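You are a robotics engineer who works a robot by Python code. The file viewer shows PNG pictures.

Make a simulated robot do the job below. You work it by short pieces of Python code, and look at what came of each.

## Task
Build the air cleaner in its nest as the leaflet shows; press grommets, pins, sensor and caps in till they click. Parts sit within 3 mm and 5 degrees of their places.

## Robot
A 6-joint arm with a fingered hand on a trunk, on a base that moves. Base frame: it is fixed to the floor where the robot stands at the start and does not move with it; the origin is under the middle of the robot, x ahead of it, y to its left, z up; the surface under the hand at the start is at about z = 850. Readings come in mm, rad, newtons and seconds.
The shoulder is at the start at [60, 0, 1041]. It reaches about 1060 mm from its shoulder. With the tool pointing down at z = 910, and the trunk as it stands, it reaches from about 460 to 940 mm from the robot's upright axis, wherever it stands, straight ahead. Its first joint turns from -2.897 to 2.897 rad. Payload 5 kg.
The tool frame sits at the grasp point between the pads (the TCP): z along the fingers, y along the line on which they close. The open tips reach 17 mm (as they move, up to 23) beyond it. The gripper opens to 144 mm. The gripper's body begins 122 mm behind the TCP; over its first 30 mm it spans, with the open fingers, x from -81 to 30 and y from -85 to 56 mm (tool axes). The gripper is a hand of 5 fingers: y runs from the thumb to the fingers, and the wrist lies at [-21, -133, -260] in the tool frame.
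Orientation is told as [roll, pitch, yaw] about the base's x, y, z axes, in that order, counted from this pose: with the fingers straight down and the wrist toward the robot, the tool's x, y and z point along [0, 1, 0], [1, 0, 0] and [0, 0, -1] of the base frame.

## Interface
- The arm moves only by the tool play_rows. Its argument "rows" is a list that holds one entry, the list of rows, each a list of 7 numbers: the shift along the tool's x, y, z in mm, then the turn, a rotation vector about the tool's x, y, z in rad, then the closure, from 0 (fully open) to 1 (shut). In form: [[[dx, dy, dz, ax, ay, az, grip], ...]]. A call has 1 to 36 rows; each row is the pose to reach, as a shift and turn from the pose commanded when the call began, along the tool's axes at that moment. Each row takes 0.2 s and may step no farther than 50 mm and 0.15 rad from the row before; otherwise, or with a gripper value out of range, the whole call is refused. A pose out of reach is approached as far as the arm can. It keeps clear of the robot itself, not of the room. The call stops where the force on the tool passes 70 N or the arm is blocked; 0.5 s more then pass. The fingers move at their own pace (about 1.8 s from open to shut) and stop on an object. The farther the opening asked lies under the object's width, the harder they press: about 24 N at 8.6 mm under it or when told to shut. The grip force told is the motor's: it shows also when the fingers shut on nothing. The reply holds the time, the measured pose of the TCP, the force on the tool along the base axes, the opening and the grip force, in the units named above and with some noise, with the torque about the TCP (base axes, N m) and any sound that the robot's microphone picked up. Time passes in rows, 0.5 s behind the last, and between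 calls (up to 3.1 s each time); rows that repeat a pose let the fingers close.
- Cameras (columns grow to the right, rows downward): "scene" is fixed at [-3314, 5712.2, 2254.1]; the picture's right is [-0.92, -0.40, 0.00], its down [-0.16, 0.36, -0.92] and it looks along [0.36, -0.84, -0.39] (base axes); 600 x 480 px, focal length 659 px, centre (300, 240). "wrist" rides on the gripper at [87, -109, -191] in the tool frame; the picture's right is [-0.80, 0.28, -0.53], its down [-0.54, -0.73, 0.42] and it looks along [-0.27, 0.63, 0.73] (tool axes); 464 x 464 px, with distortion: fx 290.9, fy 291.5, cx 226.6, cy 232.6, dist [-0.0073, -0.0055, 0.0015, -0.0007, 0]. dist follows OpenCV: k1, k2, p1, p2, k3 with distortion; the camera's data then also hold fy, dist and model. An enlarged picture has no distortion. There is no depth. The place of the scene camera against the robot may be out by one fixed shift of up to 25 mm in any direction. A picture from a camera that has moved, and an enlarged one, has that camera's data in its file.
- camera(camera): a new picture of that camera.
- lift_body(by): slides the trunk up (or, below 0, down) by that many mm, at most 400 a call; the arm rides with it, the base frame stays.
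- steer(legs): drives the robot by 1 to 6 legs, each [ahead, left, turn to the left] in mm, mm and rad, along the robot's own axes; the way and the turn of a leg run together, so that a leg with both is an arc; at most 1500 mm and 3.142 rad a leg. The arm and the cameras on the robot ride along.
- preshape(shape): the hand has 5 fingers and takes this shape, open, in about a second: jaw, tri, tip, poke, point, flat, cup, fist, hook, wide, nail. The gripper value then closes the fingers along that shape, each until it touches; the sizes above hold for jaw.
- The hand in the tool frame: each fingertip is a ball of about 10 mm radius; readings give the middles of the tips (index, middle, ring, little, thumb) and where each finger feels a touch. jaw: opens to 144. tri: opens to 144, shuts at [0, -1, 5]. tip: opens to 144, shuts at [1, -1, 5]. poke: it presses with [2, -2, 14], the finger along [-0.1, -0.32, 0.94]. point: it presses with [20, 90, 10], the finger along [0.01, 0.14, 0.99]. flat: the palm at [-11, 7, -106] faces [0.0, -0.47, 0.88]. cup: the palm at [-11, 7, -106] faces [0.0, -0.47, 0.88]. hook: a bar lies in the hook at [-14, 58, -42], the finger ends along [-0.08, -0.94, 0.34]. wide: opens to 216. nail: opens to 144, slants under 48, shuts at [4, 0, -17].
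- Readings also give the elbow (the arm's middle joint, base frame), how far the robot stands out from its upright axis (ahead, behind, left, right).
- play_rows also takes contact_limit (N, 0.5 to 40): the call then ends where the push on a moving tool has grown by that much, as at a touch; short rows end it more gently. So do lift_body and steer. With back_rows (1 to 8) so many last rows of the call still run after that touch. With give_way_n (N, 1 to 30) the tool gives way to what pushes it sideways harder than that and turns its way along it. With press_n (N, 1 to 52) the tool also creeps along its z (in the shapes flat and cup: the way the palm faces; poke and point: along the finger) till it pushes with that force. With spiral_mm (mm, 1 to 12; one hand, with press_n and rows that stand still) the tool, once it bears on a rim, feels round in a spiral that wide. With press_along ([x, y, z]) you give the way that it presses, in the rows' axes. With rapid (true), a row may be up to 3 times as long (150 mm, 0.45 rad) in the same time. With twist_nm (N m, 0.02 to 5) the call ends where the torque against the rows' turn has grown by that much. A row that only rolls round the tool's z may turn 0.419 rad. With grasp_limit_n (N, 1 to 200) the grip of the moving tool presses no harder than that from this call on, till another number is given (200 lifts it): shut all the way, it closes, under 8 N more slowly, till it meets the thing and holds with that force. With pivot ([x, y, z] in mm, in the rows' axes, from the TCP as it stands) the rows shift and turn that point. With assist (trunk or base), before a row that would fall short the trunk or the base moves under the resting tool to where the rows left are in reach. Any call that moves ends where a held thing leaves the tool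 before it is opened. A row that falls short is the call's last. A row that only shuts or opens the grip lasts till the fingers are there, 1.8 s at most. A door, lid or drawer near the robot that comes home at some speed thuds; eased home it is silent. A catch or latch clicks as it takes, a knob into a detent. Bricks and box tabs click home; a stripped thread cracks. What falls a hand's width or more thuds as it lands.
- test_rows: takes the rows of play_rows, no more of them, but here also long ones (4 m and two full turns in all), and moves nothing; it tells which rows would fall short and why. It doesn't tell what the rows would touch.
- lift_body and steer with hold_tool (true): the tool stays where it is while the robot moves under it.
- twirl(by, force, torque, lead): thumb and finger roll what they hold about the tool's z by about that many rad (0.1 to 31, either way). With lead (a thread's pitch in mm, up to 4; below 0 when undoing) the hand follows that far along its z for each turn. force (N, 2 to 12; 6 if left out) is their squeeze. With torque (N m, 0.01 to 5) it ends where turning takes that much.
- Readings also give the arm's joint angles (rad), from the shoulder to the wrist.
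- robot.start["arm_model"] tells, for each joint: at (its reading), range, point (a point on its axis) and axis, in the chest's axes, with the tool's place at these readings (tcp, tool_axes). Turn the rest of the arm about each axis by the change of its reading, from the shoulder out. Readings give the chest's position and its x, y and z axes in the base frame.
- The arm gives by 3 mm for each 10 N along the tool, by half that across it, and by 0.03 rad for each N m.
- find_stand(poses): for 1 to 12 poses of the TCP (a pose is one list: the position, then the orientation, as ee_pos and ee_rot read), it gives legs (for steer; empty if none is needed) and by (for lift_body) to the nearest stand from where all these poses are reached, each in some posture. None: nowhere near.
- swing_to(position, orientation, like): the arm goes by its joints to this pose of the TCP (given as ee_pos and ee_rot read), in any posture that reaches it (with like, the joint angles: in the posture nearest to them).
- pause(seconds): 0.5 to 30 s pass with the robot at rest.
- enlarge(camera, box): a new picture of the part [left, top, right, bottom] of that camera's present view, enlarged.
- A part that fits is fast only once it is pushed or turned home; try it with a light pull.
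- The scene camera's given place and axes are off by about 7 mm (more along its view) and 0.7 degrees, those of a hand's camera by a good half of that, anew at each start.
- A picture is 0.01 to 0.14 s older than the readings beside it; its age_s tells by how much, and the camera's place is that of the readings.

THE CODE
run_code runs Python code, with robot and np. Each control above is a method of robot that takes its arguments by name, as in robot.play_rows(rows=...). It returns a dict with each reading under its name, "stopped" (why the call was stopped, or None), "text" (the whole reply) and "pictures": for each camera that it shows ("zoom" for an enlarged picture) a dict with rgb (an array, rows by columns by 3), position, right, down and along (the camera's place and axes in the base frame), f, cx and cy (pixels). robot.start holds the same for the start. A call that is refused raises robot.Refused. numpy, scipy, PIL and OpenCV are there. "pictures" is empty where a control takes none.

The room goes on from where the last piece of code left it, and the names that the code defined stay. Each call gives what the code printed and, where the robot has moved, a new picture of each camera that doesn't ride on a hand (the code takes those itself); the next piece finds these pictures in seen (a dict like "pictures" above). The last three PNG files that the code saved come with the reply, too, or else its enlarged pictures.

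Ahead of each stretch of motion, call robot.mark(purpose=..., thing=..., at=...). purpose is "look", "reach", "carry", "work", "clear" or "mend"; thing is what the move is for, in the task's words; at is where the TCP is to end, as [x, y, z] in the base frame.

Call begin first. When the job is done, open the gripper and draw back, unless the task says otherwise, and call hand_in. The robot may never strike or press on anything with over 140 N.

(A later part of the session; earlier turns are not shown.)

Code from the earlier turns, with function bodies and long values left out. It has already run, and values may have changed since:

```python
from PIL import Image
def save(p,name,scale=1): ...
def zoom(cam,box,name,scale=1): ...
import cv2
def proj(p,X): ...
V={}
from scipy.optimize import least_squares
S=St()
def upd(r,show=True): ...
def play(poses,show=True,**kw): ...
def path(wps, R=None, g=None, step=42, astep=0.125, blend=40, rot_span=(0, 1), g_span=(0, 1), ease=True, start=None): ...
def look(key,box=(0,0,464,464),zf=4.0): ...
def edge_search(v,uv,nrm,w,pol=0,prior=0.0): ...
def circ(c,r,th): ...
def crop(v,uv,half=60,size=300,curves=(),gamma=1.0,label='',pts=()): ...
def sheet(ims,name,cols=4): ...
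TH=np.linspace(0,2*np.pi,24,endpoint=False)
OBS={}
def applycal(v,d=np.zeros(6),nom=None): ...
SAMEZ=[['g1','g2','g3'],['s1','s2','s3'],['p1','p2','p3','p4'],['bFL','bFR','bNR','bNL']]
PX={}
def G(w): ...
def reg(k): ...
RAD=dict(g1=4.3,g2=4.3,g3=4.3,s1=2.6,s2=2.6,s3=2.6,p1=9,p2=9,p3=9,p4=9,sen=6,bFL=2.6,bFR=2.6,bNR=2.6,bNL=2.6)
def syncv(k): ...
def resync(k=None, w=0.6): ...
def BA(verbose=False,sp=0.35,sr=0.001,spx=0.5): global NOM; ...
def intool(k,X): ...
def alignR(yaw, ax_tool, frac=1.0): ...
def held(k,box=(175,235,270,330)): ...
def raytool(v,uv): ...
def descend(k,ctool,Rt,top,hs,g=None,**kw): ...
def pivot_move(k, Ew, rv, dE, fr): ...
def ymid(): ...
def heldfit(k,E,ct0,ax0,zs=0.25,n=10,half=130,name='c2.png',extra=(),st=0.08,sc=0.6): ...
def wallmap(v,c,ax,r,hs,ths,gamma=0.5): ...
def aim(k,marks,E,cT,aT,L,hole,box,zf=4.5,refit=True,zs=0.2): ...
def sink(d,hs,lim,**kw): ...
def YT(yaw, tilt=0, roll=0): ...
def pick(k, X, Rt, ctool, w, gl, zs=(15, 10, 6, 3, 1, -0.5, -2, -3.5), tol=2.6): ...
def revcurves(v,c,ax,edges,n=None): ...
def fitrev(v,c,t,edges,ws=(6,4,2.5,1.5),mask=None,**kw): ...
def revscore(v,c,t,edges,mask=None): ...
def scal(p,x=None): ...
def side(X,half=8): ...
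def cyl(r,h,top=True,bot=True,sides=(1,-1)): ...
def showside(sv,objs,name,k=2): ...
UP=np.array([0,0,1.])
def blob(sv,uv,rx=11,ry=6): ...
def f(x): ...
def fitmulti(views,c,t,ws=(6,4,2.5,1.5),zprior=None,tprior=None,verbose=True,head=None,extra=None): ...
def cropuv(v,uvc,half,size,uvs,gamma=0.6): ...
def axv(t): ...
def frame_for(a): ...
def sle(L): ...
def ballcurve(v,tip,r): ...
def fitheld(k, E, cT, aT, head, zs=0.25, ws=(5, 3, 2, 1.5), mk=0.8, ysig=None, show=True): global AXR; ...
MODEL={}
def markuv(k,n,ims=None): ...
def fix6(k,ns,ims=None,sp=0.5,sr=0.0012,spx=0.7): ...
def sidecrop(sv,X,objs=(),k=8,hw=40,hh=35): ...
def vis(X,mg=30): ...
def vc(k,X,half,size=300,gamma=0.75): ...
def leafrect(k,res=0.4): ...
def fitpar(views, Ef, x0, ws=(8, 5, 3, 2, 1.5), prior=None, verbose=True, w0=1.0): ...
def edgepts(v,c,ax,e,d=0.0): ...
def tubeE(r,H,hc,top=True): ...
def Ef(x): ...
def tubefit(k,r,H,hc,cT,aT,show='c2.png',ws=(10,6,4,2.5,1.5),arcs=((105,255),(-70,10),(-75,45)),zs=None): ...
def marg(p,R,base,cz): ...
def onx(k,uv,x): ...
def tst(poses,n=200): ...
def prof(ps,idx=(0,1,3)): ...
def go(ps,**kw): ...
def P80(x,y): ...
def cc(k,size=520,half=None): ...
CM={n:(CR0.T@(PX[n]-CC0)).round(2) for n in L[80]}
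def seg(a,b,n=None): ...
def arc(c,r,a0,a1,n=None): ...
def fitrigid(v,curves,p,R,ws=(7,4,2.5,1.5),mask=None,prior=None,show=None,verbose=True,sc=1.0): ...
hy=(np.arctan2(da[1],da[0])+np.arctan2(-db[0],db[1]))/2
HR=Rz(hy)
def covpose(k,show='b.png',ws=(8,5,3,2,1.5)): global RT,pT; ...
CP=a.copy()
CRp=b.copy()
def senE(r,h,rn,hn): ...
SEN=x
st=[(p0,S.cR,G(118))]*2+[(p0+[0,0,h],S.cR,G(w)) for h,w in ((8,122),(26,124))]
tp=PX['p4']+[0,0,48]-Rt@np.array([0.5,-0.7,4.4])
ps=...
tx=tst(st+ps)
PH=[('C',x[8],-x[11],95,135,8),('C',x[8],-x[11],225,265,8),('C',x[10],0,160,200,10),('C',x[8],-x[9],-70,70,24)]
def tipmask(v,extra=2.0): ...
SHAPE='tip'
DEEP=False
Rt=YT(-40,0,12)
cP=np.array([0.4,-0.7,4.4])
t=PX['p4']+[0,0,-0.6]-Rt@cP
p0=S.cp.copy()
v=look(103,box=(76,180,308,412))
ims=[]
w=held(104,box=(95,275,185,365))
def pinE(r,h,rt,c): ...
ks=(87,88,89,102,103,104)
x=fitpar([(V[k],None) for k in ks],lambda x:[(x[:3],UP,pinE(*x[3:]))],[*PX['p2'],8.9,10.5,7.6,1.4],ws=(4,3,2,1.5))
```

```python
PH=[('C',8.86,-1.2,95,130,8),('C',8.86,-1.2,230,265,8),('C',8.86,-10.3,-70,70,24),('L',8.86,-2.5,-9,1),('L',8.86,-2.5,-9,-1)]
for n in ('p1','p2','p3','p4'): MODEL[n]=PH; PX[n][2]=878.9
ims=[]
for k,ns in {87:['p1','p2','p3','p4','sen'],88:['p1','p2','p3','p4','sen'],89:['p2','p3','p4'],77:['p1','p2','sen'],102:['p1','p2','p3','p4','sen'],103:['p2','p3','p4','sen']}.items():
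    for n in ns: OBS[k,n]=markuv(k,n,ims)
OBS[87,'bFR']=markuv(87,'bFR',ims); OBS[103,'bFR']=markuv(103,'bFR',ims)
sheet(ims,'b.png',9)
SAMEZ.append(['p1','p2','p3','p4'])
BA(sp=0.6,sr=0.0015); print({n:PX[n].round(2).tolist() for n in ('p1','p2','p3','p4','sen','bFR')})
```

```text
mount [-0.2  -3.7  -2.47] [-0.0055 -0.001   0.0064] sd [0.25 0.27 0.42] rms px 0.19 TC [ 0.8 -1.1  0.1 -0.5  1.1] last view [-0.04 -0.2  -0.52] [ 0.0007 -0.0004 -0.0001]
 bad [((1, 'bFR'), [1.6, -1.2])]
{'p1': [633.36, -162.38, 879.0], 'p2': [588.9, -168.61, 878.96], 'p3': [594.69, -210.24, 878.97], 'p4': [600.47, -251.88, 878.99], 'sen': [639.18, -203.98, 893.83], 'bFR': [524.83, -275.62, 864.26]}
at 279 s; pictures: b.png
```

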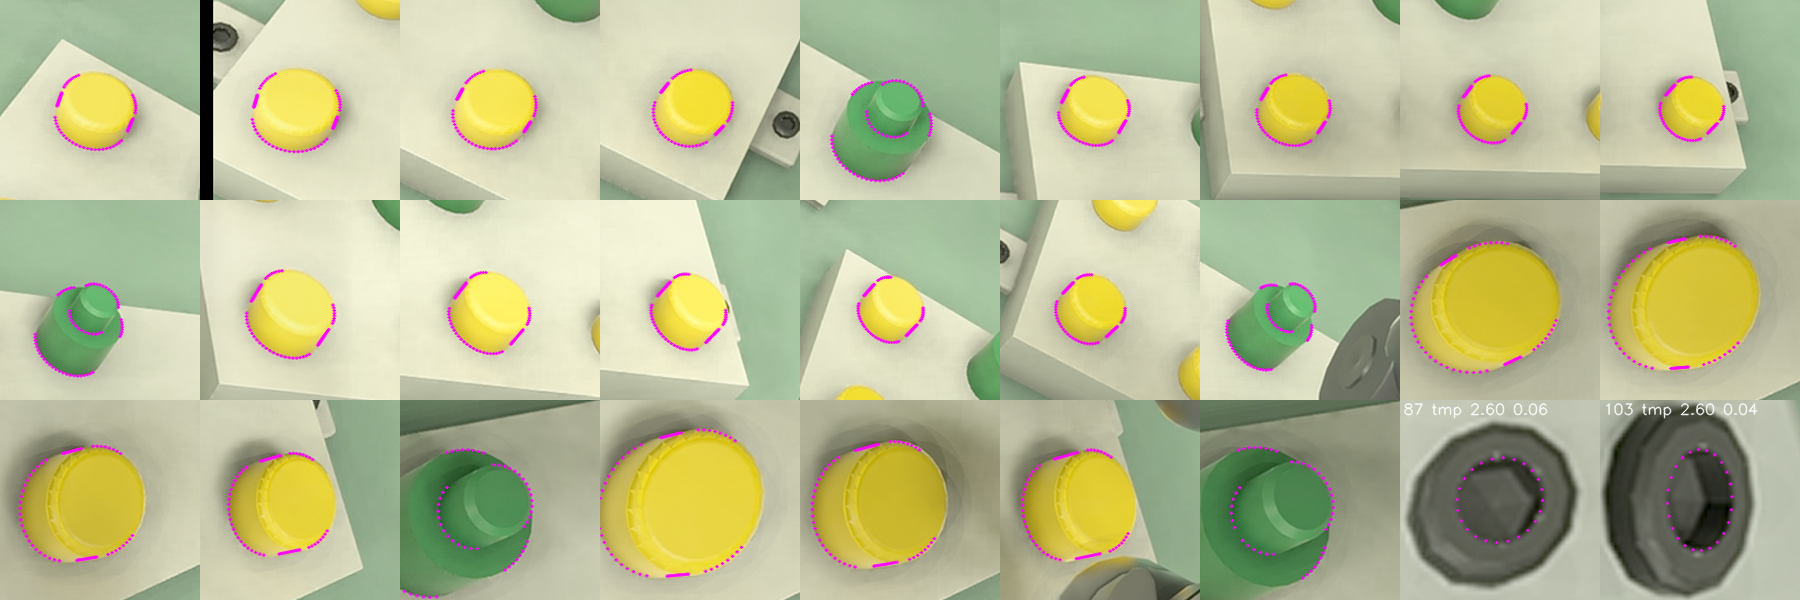

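```python
Rt=YT(-40,0,12); cP=np.array([0.2,-0.7,5.0]); cT=cP+Rt.T@[0,0,0.4]; aT=Rt.T@UP
r=pick(103,PX['p4'],Rt,cT,29,7.9,zs=(12,7,4,2,.5,-1,-2.5,-4))
v=held(105,box=(165,225,275,335)); save(v,'a.png',1.3)
```

```text
ee_pos: [602.6, -251.6, 887.3] | ee_rot: [-0.209, -0.002, -0.699] | wrist_force: [-0.7, 0.5, -0.3] | width: 29.5 | gripper_force: 0.1 | fingertips: [[0.1, 24.2, 5.3], [-12.1, -4.8, -66.6], [-34.1, -10.0, -78.0], [-52.1, -11.4, -88.3], [0.5, -25.2, 4.2]] | joint angles: [-0.459, 0.093, 0.0, 1.929, -1.143, 1.44, 1.103] | joints allow a turn about the tool's z of: [1.571, -2.967] | stopped in row 5: the force on the tool changed by as much as was asked; the commanded pose now lies on the row's line, as far along as the tool got
from aim [1.05 0.08 3.78]
Traceback (most recent call last):
  File "code177", line 2, in <module>
    r=pick(103,PX['p4'],Rt,cT,29,7.9,zs=(12,7,4,2,.5,-1,-2.5,-4))
  File "code67", line 15, in pick
    assert r['stopped'] and abs(S.p[2]-t[2])<tol, 'touch height off'
           ^^^^^^^^^^^^^^^^^^^^^^^^^^^^^^^^^^^^^
AssertionError: touch height off
at 281 s; pictures: scene
```

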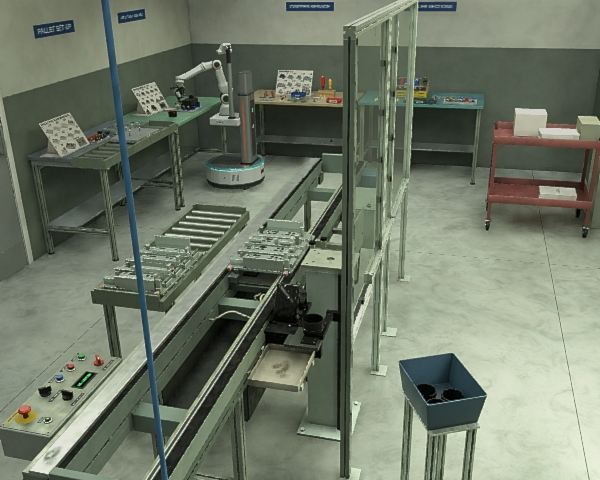

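```python
v=look(105,box=(76,180,308,412)); reg(105); fix6(105,['p2','p3','sen'],sp=1,sr=0.002); print(v['tool'][0],intool(105,PX['p4']),cT)
w=held(106,box=(165,235,285,355)); save(w,'a.png',1.6)
print(S.r['text'])
```

```text
fix [-0.75 -0.22  0.33] [ 0.0001 -0.0003  0.0001] px [[-0.0, 0.2], [-0.1, -0.2], [0.2, 0.0]]
[ 602.14931088 -252.18765198  886.92707427] [ 0.83 -1.5   7.94] [ 0.11683532 -0.7         4.60874096]
time_s: 280.7
ee_pos: [602.6, -251.6, 887.3]
ee_rot: [-0.209, -0.002, -0.699]
wrist_force: [-0.7, 0.5, -0.3]
ft_torque: [0.0, 0.0, -0.03]
width: 29.5
gripper_force: 0.1
shape: tip
fingertips: [[0.1, 24.2, 5.3], [-12.1, -4.8, -66.6], [-34.1, -10.0, -78.0], [-52.1, -11.4, -88.3], [0.5, -25.2, 4.2]]
joint angles: [-0.459, 0.093, 0.0, 1.929, -1.143, 1.44, 1.103]
elbow: [200.2, -358.3, 1291.7]
joints allow a turn about the tool's z of: [1.571, -2.967]
trunk travel left (down, up): [-351.0, 239.0]
robot x, y, heading: [80.1, -405.3, 0.126]
stands out: [615.0, 319.0, 319.0, 319.0]
chest position: [80.1, -403.2, 941.3]
chest axes: [[0.9916, 0.1292, -0.0007], [-0.1292, 0.9916, -0.0008], [0.0006, 0.0009, 1.0]]
stopped in row 5: the force on the tool changed by as much as was asked; the commanded pose now lies on the row's line, as far along as the tool got
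at 281 s; pictures: a.png
```

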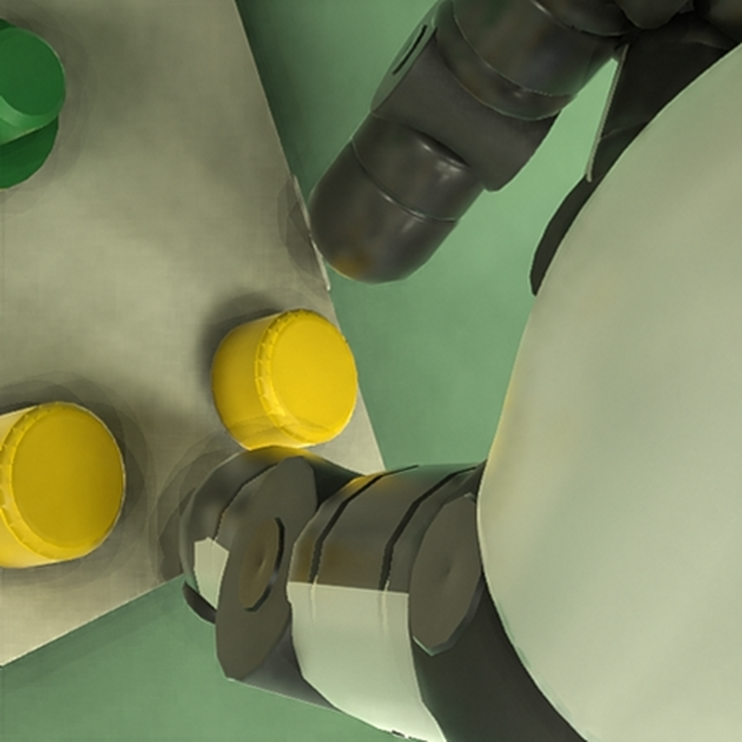

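```python
syncv(105); p0=S.cp+S.cR@np.array([0.6,-0.7,0])
r=play([(p0,S.cR,G(29))]*3,press_n=3)
v=look(107,box=(76,180,308,412)); reg(107); fix6(107,['p2','p3','sen'],sp=1,sr=0.002); print(v['tool'][0],intool(107,PX['p4']),cT)
```

```text
ee_pos: [601.9, -250.6, 888.1] | ee_rot: [-0.208, 0.0, -0.697] | wrist_force: [-0.5, 0.6, 4.2] | mean force: [0.22, 0.1, 3.67] | width: 27.6 | gripper_force: 0.0 | fingertips: [[0.1, 24.2, 5.3], [-12.1, -4.8, -66.6], [-34.1, -10.0, -78.0], [-52.1, -11.4, -88.3], [-0.1, -24.9, 3.9]] | touch: [-, -, -, -, [5.0, -28.9, 17.1]] | joint angles: [-0.461, 0.094, 0.0, 1.927, -1.141, 1.438, 1.103] | joints allow a turn about the tool's z of: [1.571, -2.967]
fix [-0.32 -0.4  -0.29] [ 0.0001 -0.0004 -0.    ] px [[-0.0, 0.2], [-0.3, -0.5], [0.3, 0.3]]
[ 601.70830442 -250.94633712  887.18685526] [ 0.23 -0.36  8.33] [ 0.11683532 -0.7         4.60874096]
at 282 s; pictures: scene, 1228_zoom.png, 1229_zoom.png, 1230_zoom.png
```

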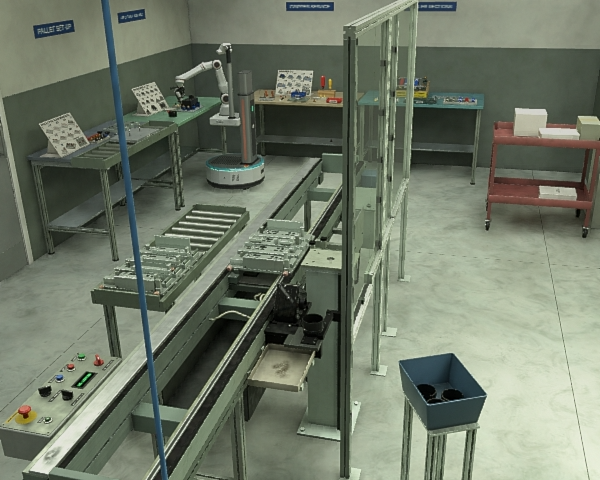

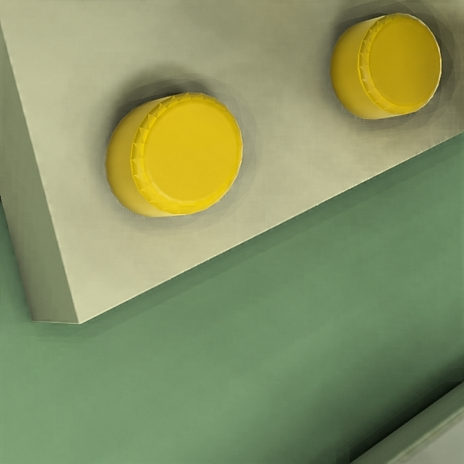

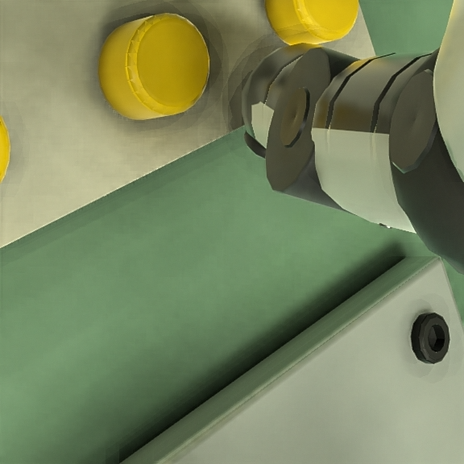

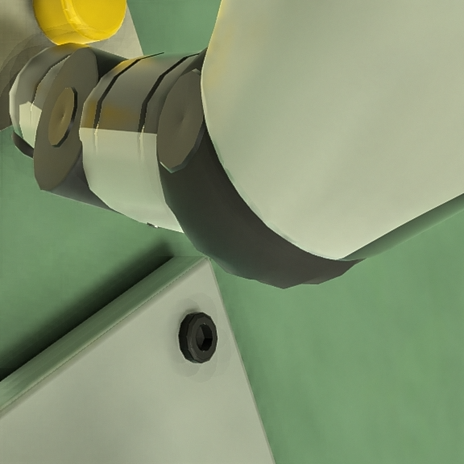

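```python
robot.mark(purpose='mend',thing='yellow pin',at=[600,-252,865])
syncv(107); p0=S.cp.copy(); Rt=YT(-40,0,7)
r=play([(p0+[0,0,4],S.cR,G(32)),(p0+[3,-2,15],Rt,G(45)),(p0+[7,-5,25],Rt,G(60)),(p0+[8,-5,27],Rt,G(70))],show=False)
r=upd(robot.preshape(shape='nail'),False); S.g=0; SHAPE='nail'
robot.mark(purpose='reach',thing='yellow pin',at=[600,-252,865])
def nailc(Rt,H,roll):
    # where the middle of a head H high lies in the tool frame when the nails stand on the surface
    cB=np.array([3.4,-1.5,-16.5]); hb=11.5+5.0*np.sin(np.radians(abs(roll))); return cB+Rt.T@[0,0,H-hb]
cT=nailc(Rt,10.3,7); aT=Rt.T@UP; t=PX['p4']-Rt@cT; print(cT,t); p0=S.cp.copy()
r=play([(np.r_[p0[:2]+(t-p0)[:2]*f,z],Rt,G(w)) for f,z,w in ((0,914,128),(0.2,913,112),(0.5,911,96),(0.8,909,80),(1,907,64),(1,903,48),(1,895,34),(1,886,28),(1,879,28),(1,878,28))])
v=look(108,box=(76,180,308,412)); reg(108); save(v,'a.png')
fix6(108,['p2','p3','sen','bFR'],sp=1,sr=0.002); print(intool(108,PX['p4']))
```

```text
[  3.6205039   -1.5        -14.70413988] [ 598.16051913 -256.9652485   864.83291887]
ee_pos: [597.0, -257.4, 876.4] | ee_rot: [-0.124, -0.003, -0.698] | wrist_force: [0.4, 0.0, -0.4] | width: 28.5 | gripper_force: 0.0 | fingertips: [[3.5, 22.0, -15.8], [-12.1, -4.6, -69.0], [-35.1, -10.7, -80.2], [-50.6, -10.2, -89.0], [3.2, -27.3, -17.9]] | joint angles: [-0.442, 0.028, 0.0, 2.03, -1.11, 1.306, 1.215] | joints allow a turn about the tool's z of: [2.793, -2.967]
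fix [ 0.09  0.13 -0.08] [-0.002   0.0004  0.003 ] px [[-0.5, 0.2], [-1.0, -0.1], [0.7, 0.6], [2.1, -2.0]]
[ 5.73 -1.55 -3.76]
at 287 s; pictures: scene, a.png
```

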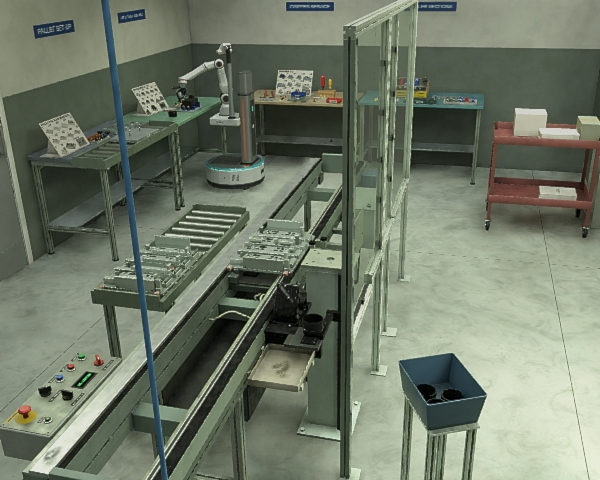

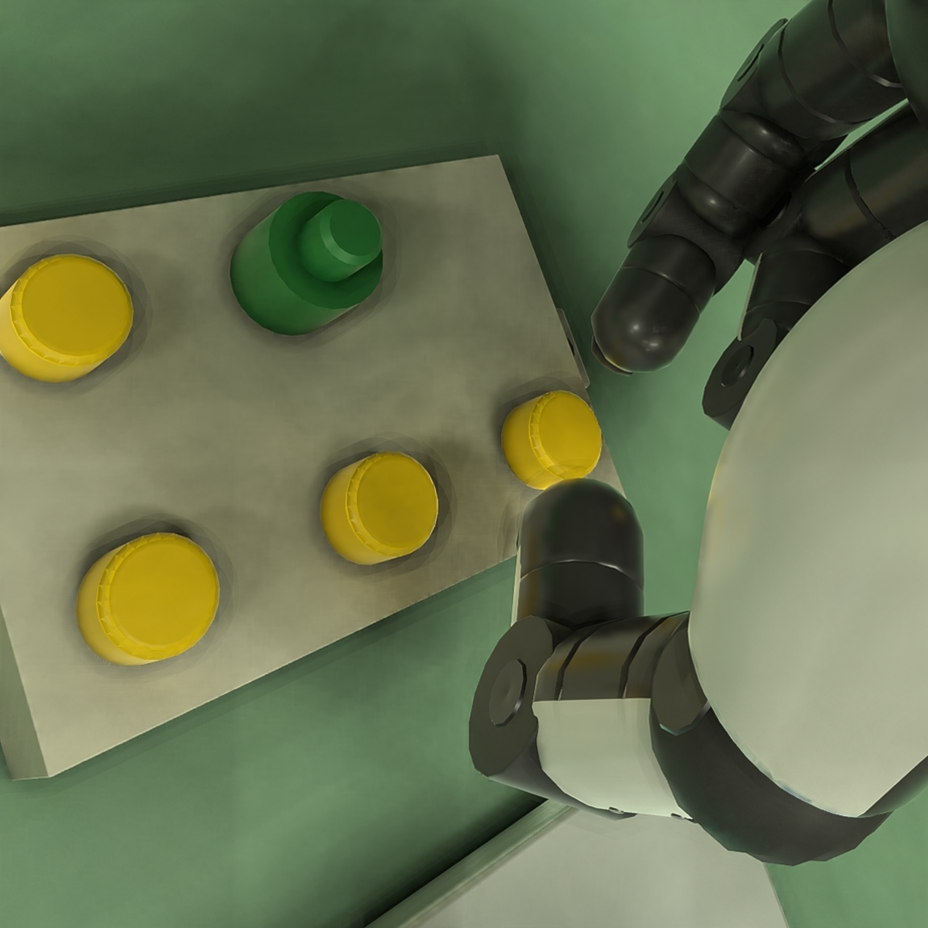

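```python
fix6(108,['p2','p3','p4','sen'],sp=1,sr=0.002); print(intool(108,PX['p4']))
Rt=YT(-40,-1.5,7); cT=nailc(Rt,10.3,7); aT=Rt.T@UP
r=pick(108,PX['p4'],Rt,cT,28,6.5,zs=(7,4,2,.5,-1,-2.5,-4))
v=look(109,box=(76,180,308,412)); reg(109); fix6(109,['p2','p3','sen'],sp=1,sr=0.002); print(intool(109,PX['p4']),cT)
w=held(110); save(w,'a.png',1.4)
```

```text
fix [-0.11  0.18 -0.31] [ 0.0001 -0.0004  0.0002] px [[0.1, 0.4], [-0.5, -0.7], [0.0, 0.1], [0.3, 0.1]]
[ 5.8  -1.38 -3.98]
ee_pos: [598.0, -256.1, 864.1] | ee_rot: [-0.125, -0.023, -0.695] | wrist_force: [0.4, -0.1, -0.1] | width: 28.4 | gripper_force: 0.0 | fingertips: [[2.2, 24.3, -16.2], [-11.8, -6.2, -67.0], [-35.0, -9.7, -79.5], [-50.7, -12.1, -87.8], [2.7, -26.0, -18.2]] | touch: [[8.2, 19.3, -5.0], -, -, -, -] | joint angles: [-0.454, 0.044, 0.0, 2.049, -1.136, 1.286, 1.269] | joints allow a turn about the tool's z of: [2.793, -0.873] | stopped in row 7: the force on the tool changed by as much as was asked; the commanded pose now lies on the row's line, as far along as the tool got
from aim [-0.49  1.14 -0.78]
ee_pos: [597.8, -256.3, 863.7] | ee_rot: [-0.125, -0.023, -0.695] | wrist_force: [-0.2, -0.5, 3.6] | mean force: [0.42, 0.19, 1.69] | width: 12.5 | gripper_force: 6.4 | fingertips: [[4.2, 14.9, -16.1], [-11.9, -6.0, -76.6], [-35.3, -8.3, -86.4], [-51.0, -9.2, -95.4], [4.7, -19.7, -18.9]] | touch: [[5.0, 6.9, -14.3], -, -, -, [2.6, -11.7, -15.1]] | joint angles: [-0.454, 0.044, 0.0, 2.051, -1.134, 1.285, 1.271] | joints allow a turn about the tool's z of: [2.793, -0.873]
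fix [0.44 0.13 0.44] [ 0.0002 -0.0005 -0.0002] px [[-0.1, 0.3], [-0.3, -0.5], [0.5, 0.0]]
[  3.33  -1.07 -15.79] [  3.6205039   -1.54701014 -14.70475528]
at 290 s; pictures: scene, a.png
```

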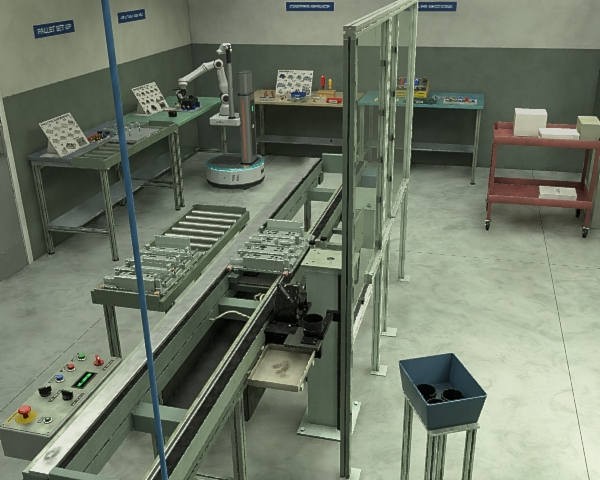

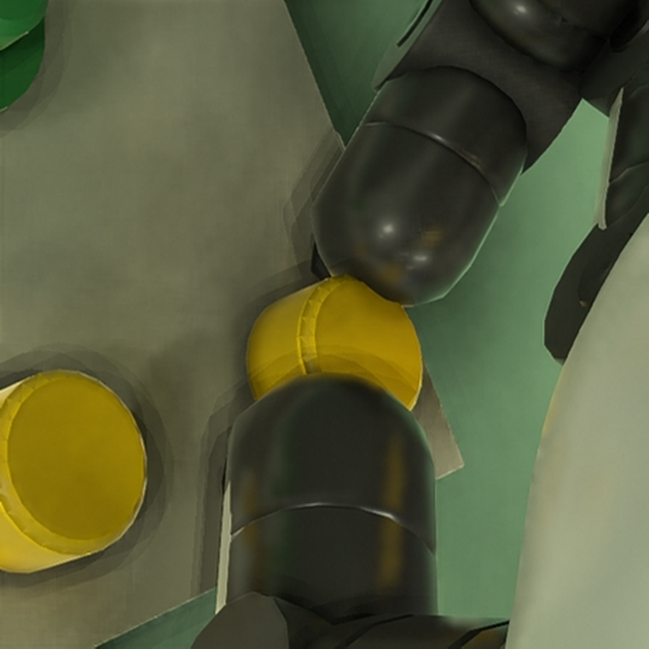

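```python
robot.mark(purpose='carry',thing='yellow pin',at=[496,-202,913])
p0=S.cp.copy(); r=play([(p0+[0,0,h],S.cR,1.0) for h in (3,8,15,23,31,34,34)])
w=held(111); save(w,'a.png',1.6)
```

```text
ee_pos: [598.7, -257.4, 896.2] | ee_rot: [-0.125, -0.023, -0.695] | wrist_force: [-0.3, 0.0, -0.7] | width: 11.9 | gripper_force: 6.2 | fingertips: [[4.2, 14.9, -16.1], [-12.0, -3.6, -82.9], [-34.4, -7.0, -93.6], [-52.0, -7.8, -99.6], [2.8, -19.2, -18.0]] | touch: [[4.9, 6.1, -15.5], -, -, -, [2.9, -11.0, -14.7]] | joint angles: [-0.45, 0.009, 0.0, 2.004, -1.133, 1.356, 1.182] | joints allow a turn about the tool's z of: [2.793, -2.967]
at 292 s; pictures: scene, a.png
```

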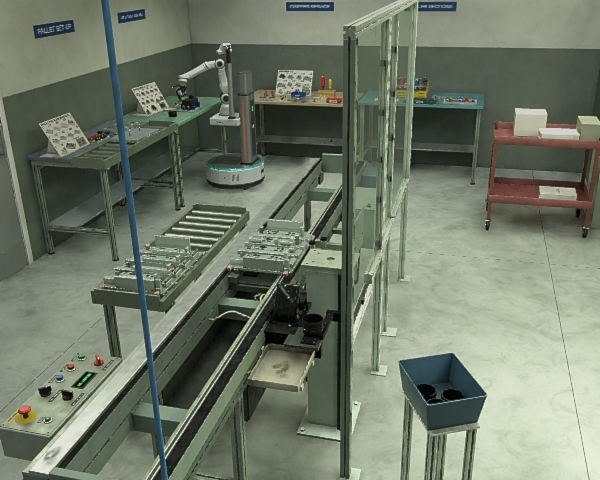

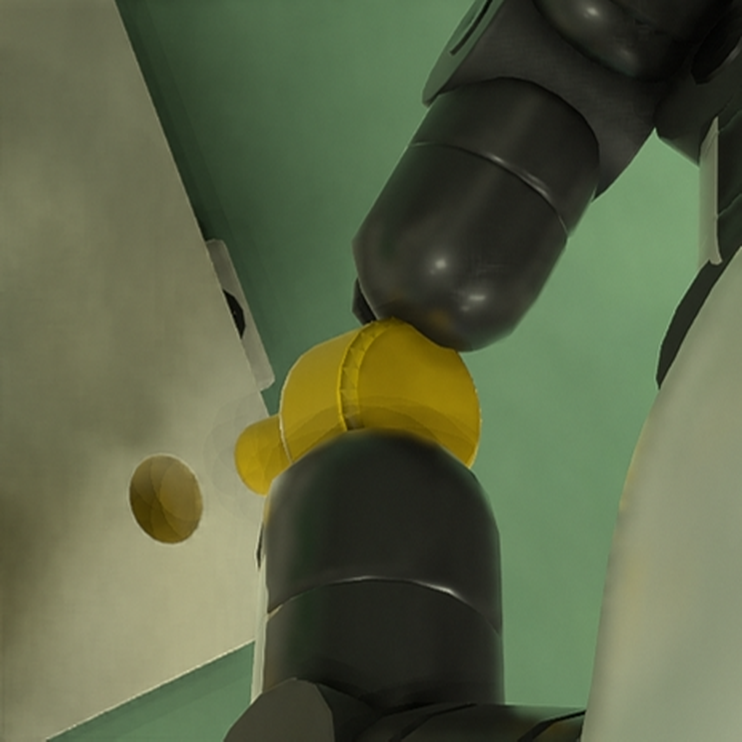

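```python
def pinF(L,rs=4.0,c=1.0): return [('C',8.86,-1.2,-75,40,30),('C',8.86,-1.2,215,275,14),('C',7.6,0,150,210,14),('C',8.86,-10.3,-80,40,30),('L',8.86,-2.5,-9,-1),('L',8.86,-2.5,-9,1),('C',rs,-L+c,-85,-40,10),('C',rs,-L+c,40,85,10),('C',rs-c,-L,-25,25,8),('L',rs,-19,-22,-1)]
w=V[111]; p,Rt_=w['tool']; c0=p+Rt_@np.array([3.4,-1.9,-15.8]); d=(c0-w['position'])/np.linalg.norm(c0-w['position'])
ax=lambda x:np.r_[x[3:5],1]/np.linalg.norm(np.r_[x[3:5],1])
m=tipmask(w,0.8)
for L0 in (22,25,28):
    x=fitpar([(w,m)],lambda x:[(x[:3],ax(x),pinF(x[5],x[6]))],np.r_[c0,0,0,L0,4.0],ws=(12,8,5,3,2,1.5),prior=lambda y:np.r_[(y[:3]-c0)@d/0.2,y[3:5]/0.02])
    print(Rt_.T@(x[:3]-p),np.degrees(x[3:5]))
    if L0==25: Image.fromarray(cropuv(w,proj(w,x[:3]-[0,0,10])[0],120,720,fitpar.used[0],0.9)).save('c2.png')
sv=side(c0-[0,0,10]); Image.fromarray(sidecrop(sv,c0-[0,0,10],[(c0,UP,[(8.86,0,0,360),(8.86,-10.3,0,360),(4,-25,0,360)])])).save('b.png')
```

```text
par [ 6.0029e+02 -2.5197e+02  9.1137e+02 -2.0000e-02  1.0000e-02  2.2990e+01
  3.8300e+00] med 0.22
[  3.14372069  -2.15927618 -15.82940993] [-1.03286466  0.70319475]
par [ 6.0033e+02 -2.5198e+02  9.1139e+02 -1.0000e-02  1.0000e-02  2.6960e+01
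  3.7200e+00] med 0.25
[  3.15944048  -2.12130256 -15.84688187] [-0.59181916  0.54996181]
par [ 6.0033e+02 -2.5198e+02  9.1139e+02 -1.0000e-02  1.0000e-02  2.6950e+01
  3.7200e+00] med 0.25
[  3.15977583  -2.11948732 -15.84766382] [-0.56885954  0.54153277]
at 292 s; pictures: c2.png, b.png
```

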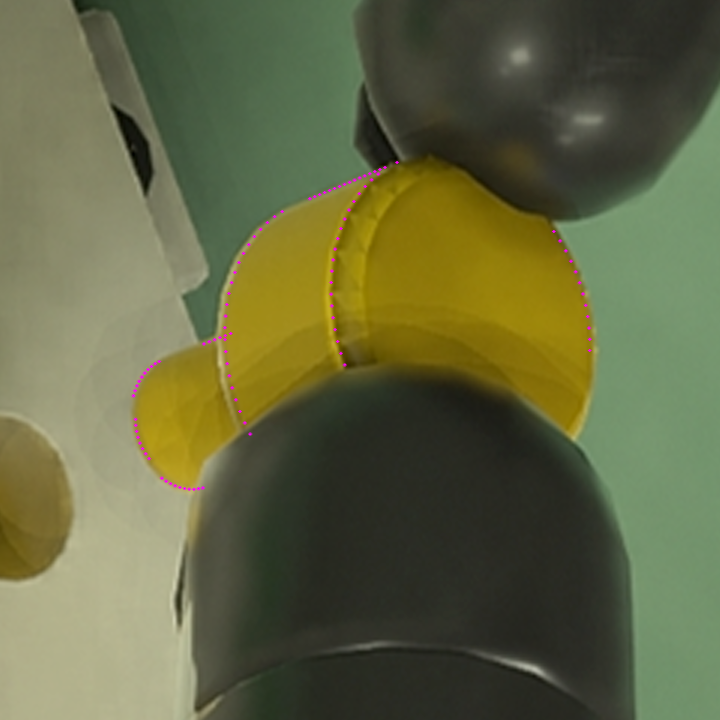

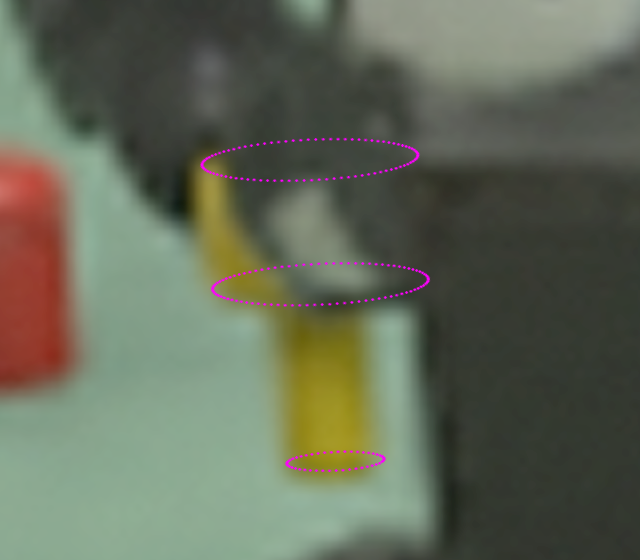

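```python
print('middle DIP disc w28',onx(108,(738,365),-2.5),' index DIP',onx(108,(655,205),12.5),'index PIP',onx(108,(748,62),13),'thumb IP',onx(108,(505,690),14))
z=zoom('scene',(176,84,201,104),'a.png',1.6)
sv=side(S.p+[0,0,45],half=9); p,Rt_=S.p,S.R
im=showside(sv,(),None,2); q=scal(sv)
for X,l in (((0,0,0),'tcp'),((-12,-4,-83),'m'),((-35,-7,-94),'r'),((-52,-8,-100),'l'),((-12,30,-60),'?')):
    u=proj(q,p+Rt_@np.array(X,float))[0]*2; cv2.circle(im,(int(u[0]),int(u[1])),4,(255,0,255),-1); cv2.putText(im,l,(int(u[0])+5,int(u[1])),0,0.6,(255,255,0),1)
Image.fromarray(im).save('b.png')
```

```text
middle DIP disc w28 [ -2.5   3.3 -46.2]  index DIP [ 12.5  44.7 -23.2] index PIP [ 13.   72.  -46.3] thumb IP [ 14.  -60.1 -32.2]
at 292 s; pictures: a.png, b.png
```

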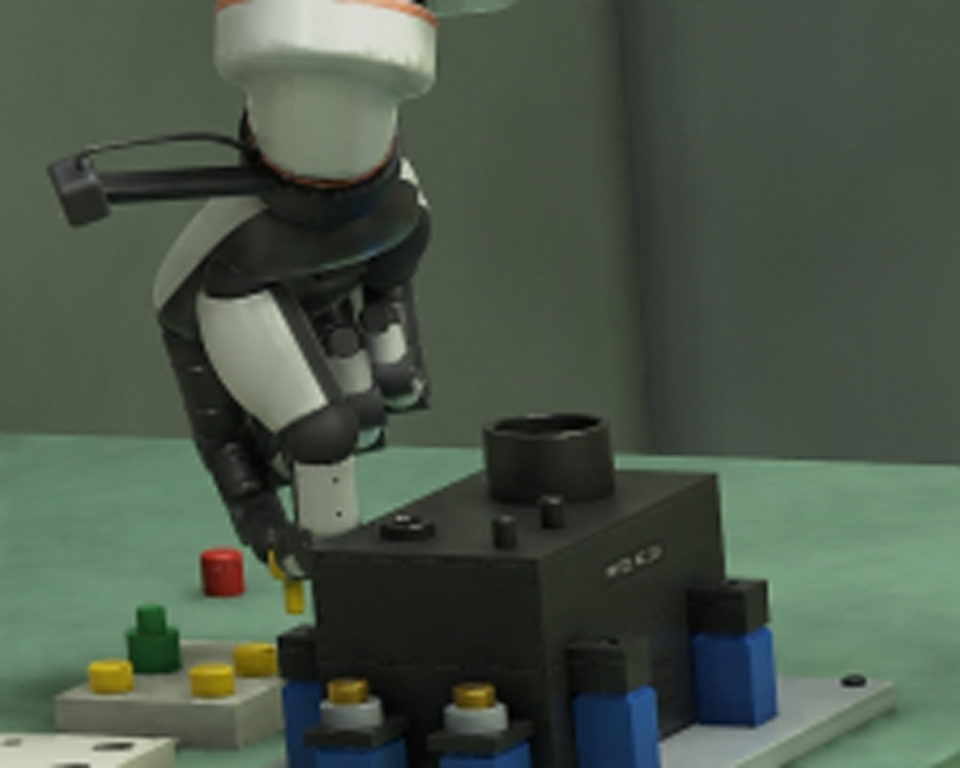

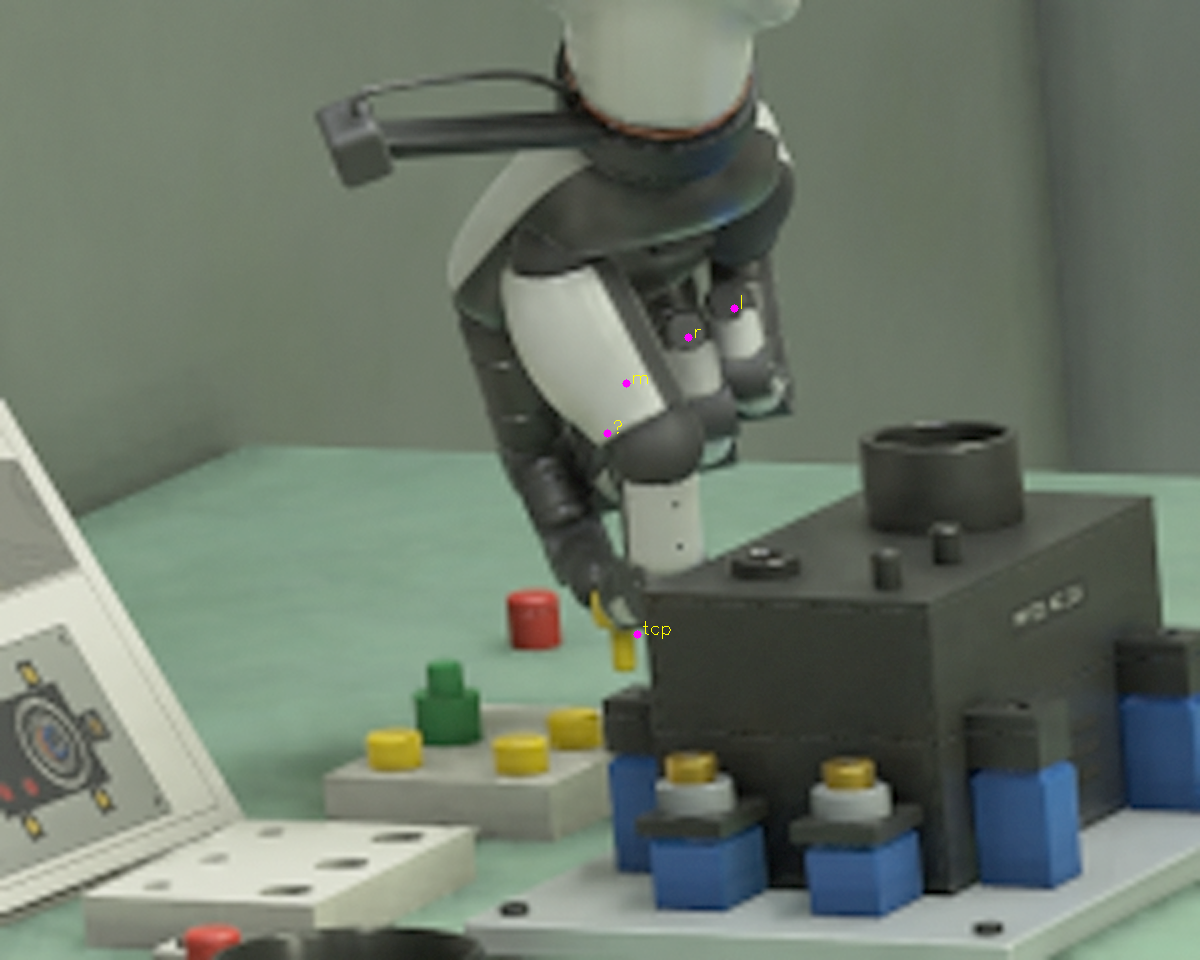

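```python
PL=26.5; PF=pinF(26.8,3.73)
cT=Rt_.T@(x[:3]-p) if False else np.array([3.16,-2.12,-15.85]); aT=V[111]['tool'][1].T@np.array([-0.005,0.005,1.]); aT/=np.linalg.norm(aT)
for n in ('cFL','cFR','cNL','cNR','cboss','cspig','n1','n2'):
    for kk in [q for q in OBS if q[1]==n]: OBS[kk[0],n+'0']=OBS.pop(kk)
    if n in PX: PX[n+'0']=PX[n].copy()
    PX[n]=CP+CRp@CM[n]
SAMEZ[[i for i,g in enumerate(SAMEZ) if 'cFL' in g][0]]=['cFL0','cFR0','cNL0','cNR0']
RAD.update(cFL=4.6,cFR=4.6,cNL=4.6,cNR=4.6,cboss=6.2); print({n:PX[n].round(2).tolist() for n in CM})
HY=np.degrees(hy); Rt=alignR(HY-90,aT); bT=cT-PL*aT
tp=PX['cFR']+[0,0,13]-Rt@bT; resync(111,0.5); p0=S.cp.copy()
ps=path([p0+[-5,3,35],tp+HR@[32,-6,6],tp],R=Rt,step=26,astep=0.11,blend=25,rot_span=(0,0.75)); ps+=[ps[-1]]
r=go(ps)
v=look(112,box=(116,170,348,442)); reg(112); save(v,'a.png',0.9)
```

```text
{'cFL': [480.05, -82.98, 916.77], 'cFR': [496.16, -202.27, 916.9], 'cNL': [354.89, -99.96, 916.8], 'cNR': [370.96, -219.35, 916.94], 'cboss': [439.81, -92.62, 961.25], 'cspig': [430.24, -186.73, 983.58], 'n1': [389.12, -85.06, 968.07], 'n2': [391.72, -125.08, 968.12]}
ee_pos: [492.7, -204.5, 941.6] | ee_rot: [-0.121, -0.015, -1.431] | wrist_force: [-0.6, 0.1, -0.7] | width: 11.9 | gripper_force: 6.7 | fingertips: [[5.3, 13.7, -16.8], [-12.0, -3.6, -82.9], [-36.3, -5.7, -93.6], [-52.0, -7.8, -99.6], [3.7, -19.4, -17.6]] | touch: [[3.9, 6.4, -15.2], -, -, -, [4.1, -11.7, -15.1]] | joint angles: [-0.634, 0.094, 0.0, 1.789, -1.227, 2.173, 1.429] | joints allow a turn about the tool's z of: [2.094, -3.84]
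12 rows; off [1.3 0.8 0.5]
at 295 s; pictures: scene, a.png
```

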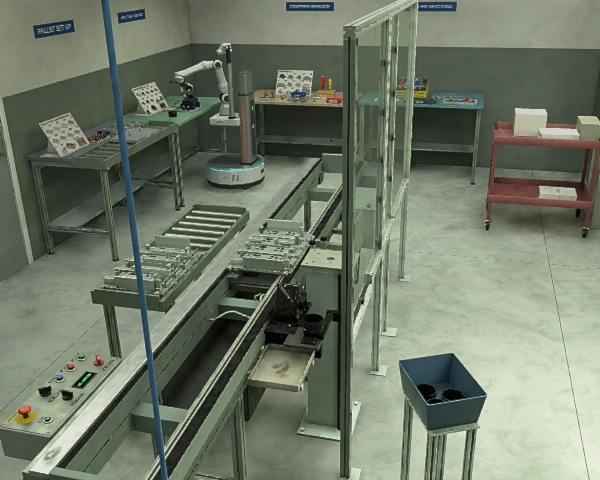

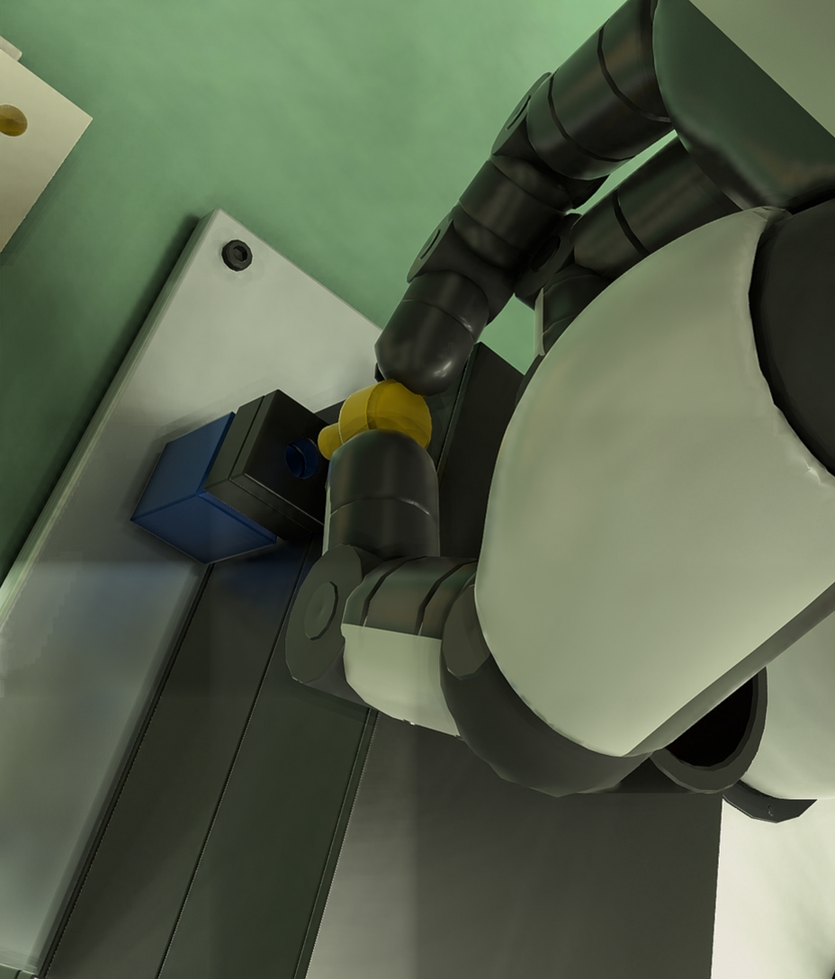

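```python
def same(w,v): w.update({k:v[k] for k in ('position','right','down','along','tool')}); return w
def pinfit(k,cT,aT,E=None,show='c2.png',ws=(8,5,3,2,1.5),ts=None):
    w=V[k]; p,Rt_=w['tool']; c0=p+Rt_@cT; a0=Rt_@aT; d=(c0-w['position'])/np.linalg.norm(c0-w['position']); E=E or PF
    ax=lambda x:np.r_[x[3:5],1]/np.linalg.norm(np.r_[x[3:5],1]); t0=a0[:2]/a0[2]
    x=fitpar([(w,tipmask(w,0.8))],lambda x:[(x[:3],ax(x),E)],np.r_[c0,t0],ws=ws,prior=lambda y:np.r_[(y[:3]-c0)@d/0.15,(y[3:5]-t0)/(ts or 1)],verbose=False); a=ax(x)
    if show: Image.fromarray(cropuv(w,proj(w,x[:3]-12*a)[0],150*w['f']/1420,660,fitpar.used[0],0.6)).save(show)
    print('top',x[:3].round(2),'tilt',np.degrees(np.arcsin(a[:2])).round(1),'in tool',(Rt_.T@(x[:3]-p)).round(2),(Rt_.T@a).round(3))
    return Rt_.T@(x[:3]-p),Rt_.T@a
ims=[]; fix6(112,['cFR','bFR'],ims,sp=0.8,sr=0.0015); sheet(ims,'b.png',2)
w=same(held(113),V[112]); cT,aT=pinfit(113,cT,aT)
p,Rt_=w['tool']; print('tip from hole',p+Rt_@(cT-PL*aT)-PX['cFR'])
```

```text
fix [0.01 1.06 0.4 ] [ 0.0001 -0.0008  0.0012] px [[0.7, 0.9], [-1.5, -2.6]]
top [ 497.84 -200.35  956.93] tilt [-1.3  1. ] in tool [  3.59  -2.34 -15.55] [-0.139 -0.004 -0.99 ]
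tip from hole [ 2.27412105  1.46584452 13.53744396]
at 295 s; pictures: b.png, c2.png
```

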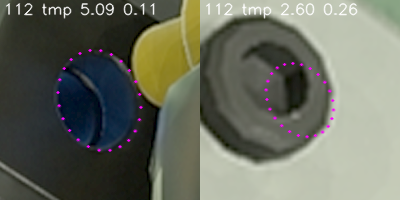

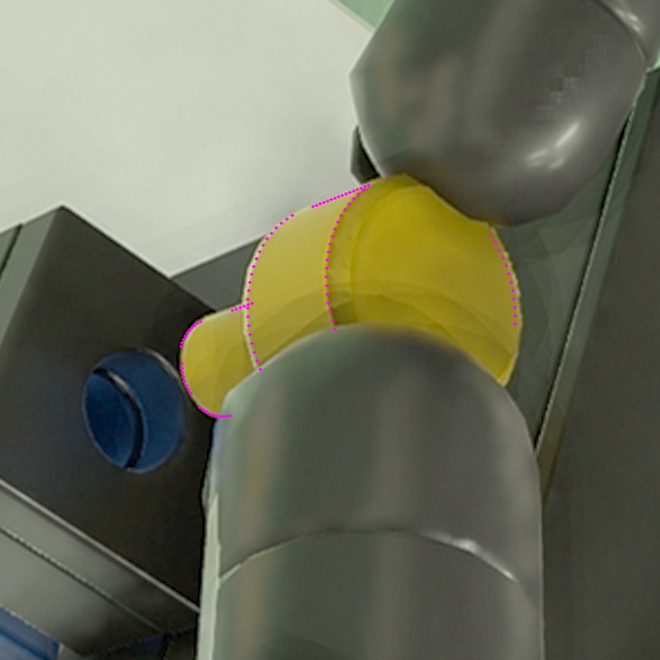

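```python
HANDP=np.array([(314,425),(335,385),(372,372),(372,330),(404,255),(446,196),(516,76),(636,-5),(1300,-300),(1300,1000),(720,806),(560,806),(436,746),(280,686),(282,616),(318,542),(318,470)])/3.6+[116,170]
def handmask(v,poly=HANDP):
    k=v['f']/290.9; P=((poly-[226.6,232.6])*k+[v['cx'],v['cy']]).astype(np.float32)
    return lambda uv: np.array([cv2.pointPolygonTest(P,(float(a),float(b)),False)>=0 for a,b in uv])
def W(c,p=None,R=None):
    p=CP if p is None else p; R=CRp if R is None else R; return c[0]@R.T+p,c[1]@R.T+p
def lugcurves(sa,sb):
    c=dict(hole=arc([63.17*sa,60.2*sb,0],4.65,0,360),out=seg((76*sa,50*sb,0),(76*sa,70*sb,0),14),s1=seg((53*sa,48.2*sb,0),(74*sa,48.2*sb,0),14),s2=seg((53*sa,72.1*sb,0),(74*sa,72.1*sb,0),14),
           top=seg((50*sa,-86,39.2),(50*sa,86,39.2),60),seam=seg((50*sa,-44,-5.9),(50*sa,44,-5.9),30),lseam=seg((76*sa,50*sb,-5.9),(76*sa,70*sb,-5.9),14))
    return {n:W(q) for n,q in c.items()}
def fixc(k,curves,mask=None,sp=0.8,sr=0.0015,ws=(9,6,4,2.5,1.5),show='b.png',sc=1.0):
    v=V[k]; P=np.vstack([c[0] for c in curves.values()]); T=np.vstack([c[1] for c in curves.values()]); idx=np.concatenate([[i]*len(c[0]) for i,c in enumerate(curves.values())]); d=np.zeros(6); k4=1163.6/v['f']
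    for w in ws:
        applycal(v,d); uv=proj(v,P); tg=proj(v,T)-uv; nr=np.c_[-tg[:,1],tg[:,0]]; nr/=np.linalg.norm(nr,axis=1)[:,None]
        E,M=edge_search(v,uv,nr,w/k4,0,0.5); ok=M>1.2
        if mask is not None: ok&=~mask(uv)
        def f(y):
            applycal(v,y); e=((proj(v,P)-E)*nr).sum(1)[ok]*k4; e=e/np.sqrt(np.sqrt(1+(e/0.5)**2))
            return np.r_[e*0.7,y[:3]/sp,y[3:]/sr]
        d=least_squares(f,d,x_scale=[1,1,1,.003,.003,.003]).x
    applycal(v,d); res=((proj(v,P)-E)*nr).sum(1)
    print('fix',d[:3].round(2),d[3:].round(4),{n:(round(float(np.median(res[ok&(idx==i)])),1) if (ok&(idx==i)).any() else None) for i,n in enumerate(curves)})
    if show:
        used=proj(v,P)[ok]; im=(255*(v['rgb']/255.)**0.5).astype(np.uint8); im=cv2.resize(im,None,fx=sc,fy=sc,interpolation=cv2.INTER_CUBIC)
        for q in used*sc-0.5: cv2.circle(im,(int(q[0]*16),int(q[1]*16)),13,(255,0,255),-1,cv2.LINE_AA,4)
        lo=np.maximum(used.min(0)*sc-60,0).astype(int); hi=(used.max(0)*sc+60).astype(int); Image.fromarray(im[lo[1]:hi[1],lo[0]:hi[0]]).save(show)
fixc(112,lugcurves(1,-1),handmask(V[112]),sc=1.3)
w=same(V[113],V[112]); cT,aT=pinfit(113,cT,aT,show=None)
p,Rt_=w['tool']; print('tip from hole',p+Rt_@(cT-PL*aT)-PX['cFR'],p-S.cp)
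```

```text
fix [-0.63  0.49 -0.19] [-0.0008 -0.0006 -0.0015] {'hole': -0.3, 'out': 0.7, 's1': -0.5, 's2': 0.5, 'top': -0.0, 'seam': 0.3, 'lseam': -0.0}
top [ 497.22 -200.9   956.35] tilt [-1.3  1. ] in tool [  3.6   -2.36 -15.57] [-0.139 -0.004 -0.99 ]
tip from hole [ 1.64851287  0.89231861 12.96456499] [0.75719999 1.06263186 0.26665121]
at 295 s; pictures: b.png
```

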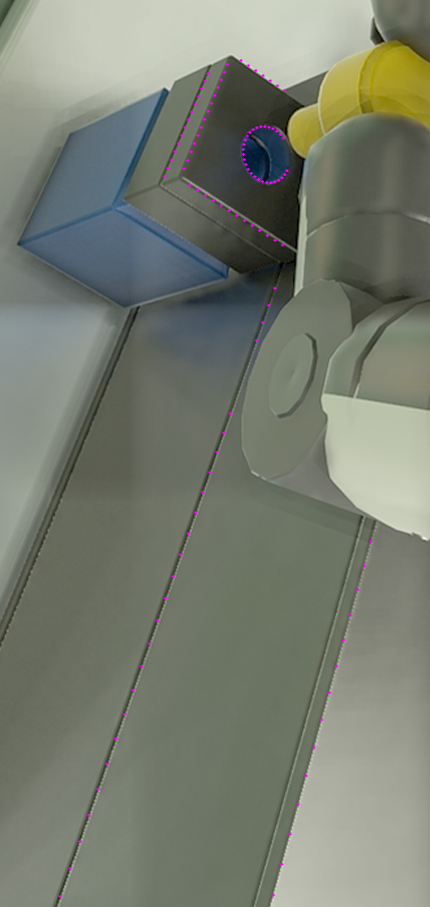

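```python
bT=cT-PL*aT; Rt=alignR(HY-90,aT)
r=descend(112,bT,Rt,PX['cFR'],(9,5.5,3,2.2,2.2))
v=look(114,box=(116,170,348,442)); reg(114); fixc(114,lugcurves(1,-1),handmask(v),show=None)
w=same(held(115),v); cT,aT=pinfit(115,cT,aT,show=None)
p,Rt_=w['tool']; d=p+Rt_@(cT-PL*aT)-PX['cFR']; print('tip from hole',d,p-S.cp)
tipw=p+Rt_@(cT-PL*aT)
Image.fromarray(crop(w,proj(w,PX['cFR'])[0],80,640,[circ(PX['cFR'],4.65,TH),circ(tipw+[0,0,1],3.73,TH[::2])],0.5)).save('a.png')
```

```text
ee_pos: [490.1, -204.2, 931.2] | ee_rot: [-0.138, 0.006, -1.442] | wrist_force: [1.0, 0.4, 0.4] | width: 11.2 | gripper_force: 6.6 | fingertips: [[4.5, 15.7, -15.7], [-12.0, -3.6, -82.9], [-36.3, -5.7, -93.6], [-52.0, -7.8, -99.6], [5.8, -17.9, -18.8]] | touch: [[3.5, 7.2, -13.9], -, -, -, [3.5, -11.1, -15.2]] | joint angles: [-0.616, 0.099, 0.0, 1.803, -1.18, 2.138, 1.443] | joints allow a turn about the tool's z of: [2.094, -3.84]
from seat [-0.69  1.11  2.73]
fix [ 0.02  0.66 -0.17] [-0.0005 -0.0007 -0.001 ] {'hole': -0.7, 'out': 0.7, 's1': -0.4, 's2': 1.6, 'top': -0.1, 'seam': 0.3, 'lseam': -0.2}
top [ 496.83 -201.31  946.22] tilt [ 1.1 -3.5] in tool [  3.88  -2.12 -15.64] [-0.127  0.057 -0.99 ]
tip from hole [0.17633135 2.56856721 2.87583598] [0.34733551 1.22807711 0.58508447]
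at 296 s; pictures: scene, a.png
```

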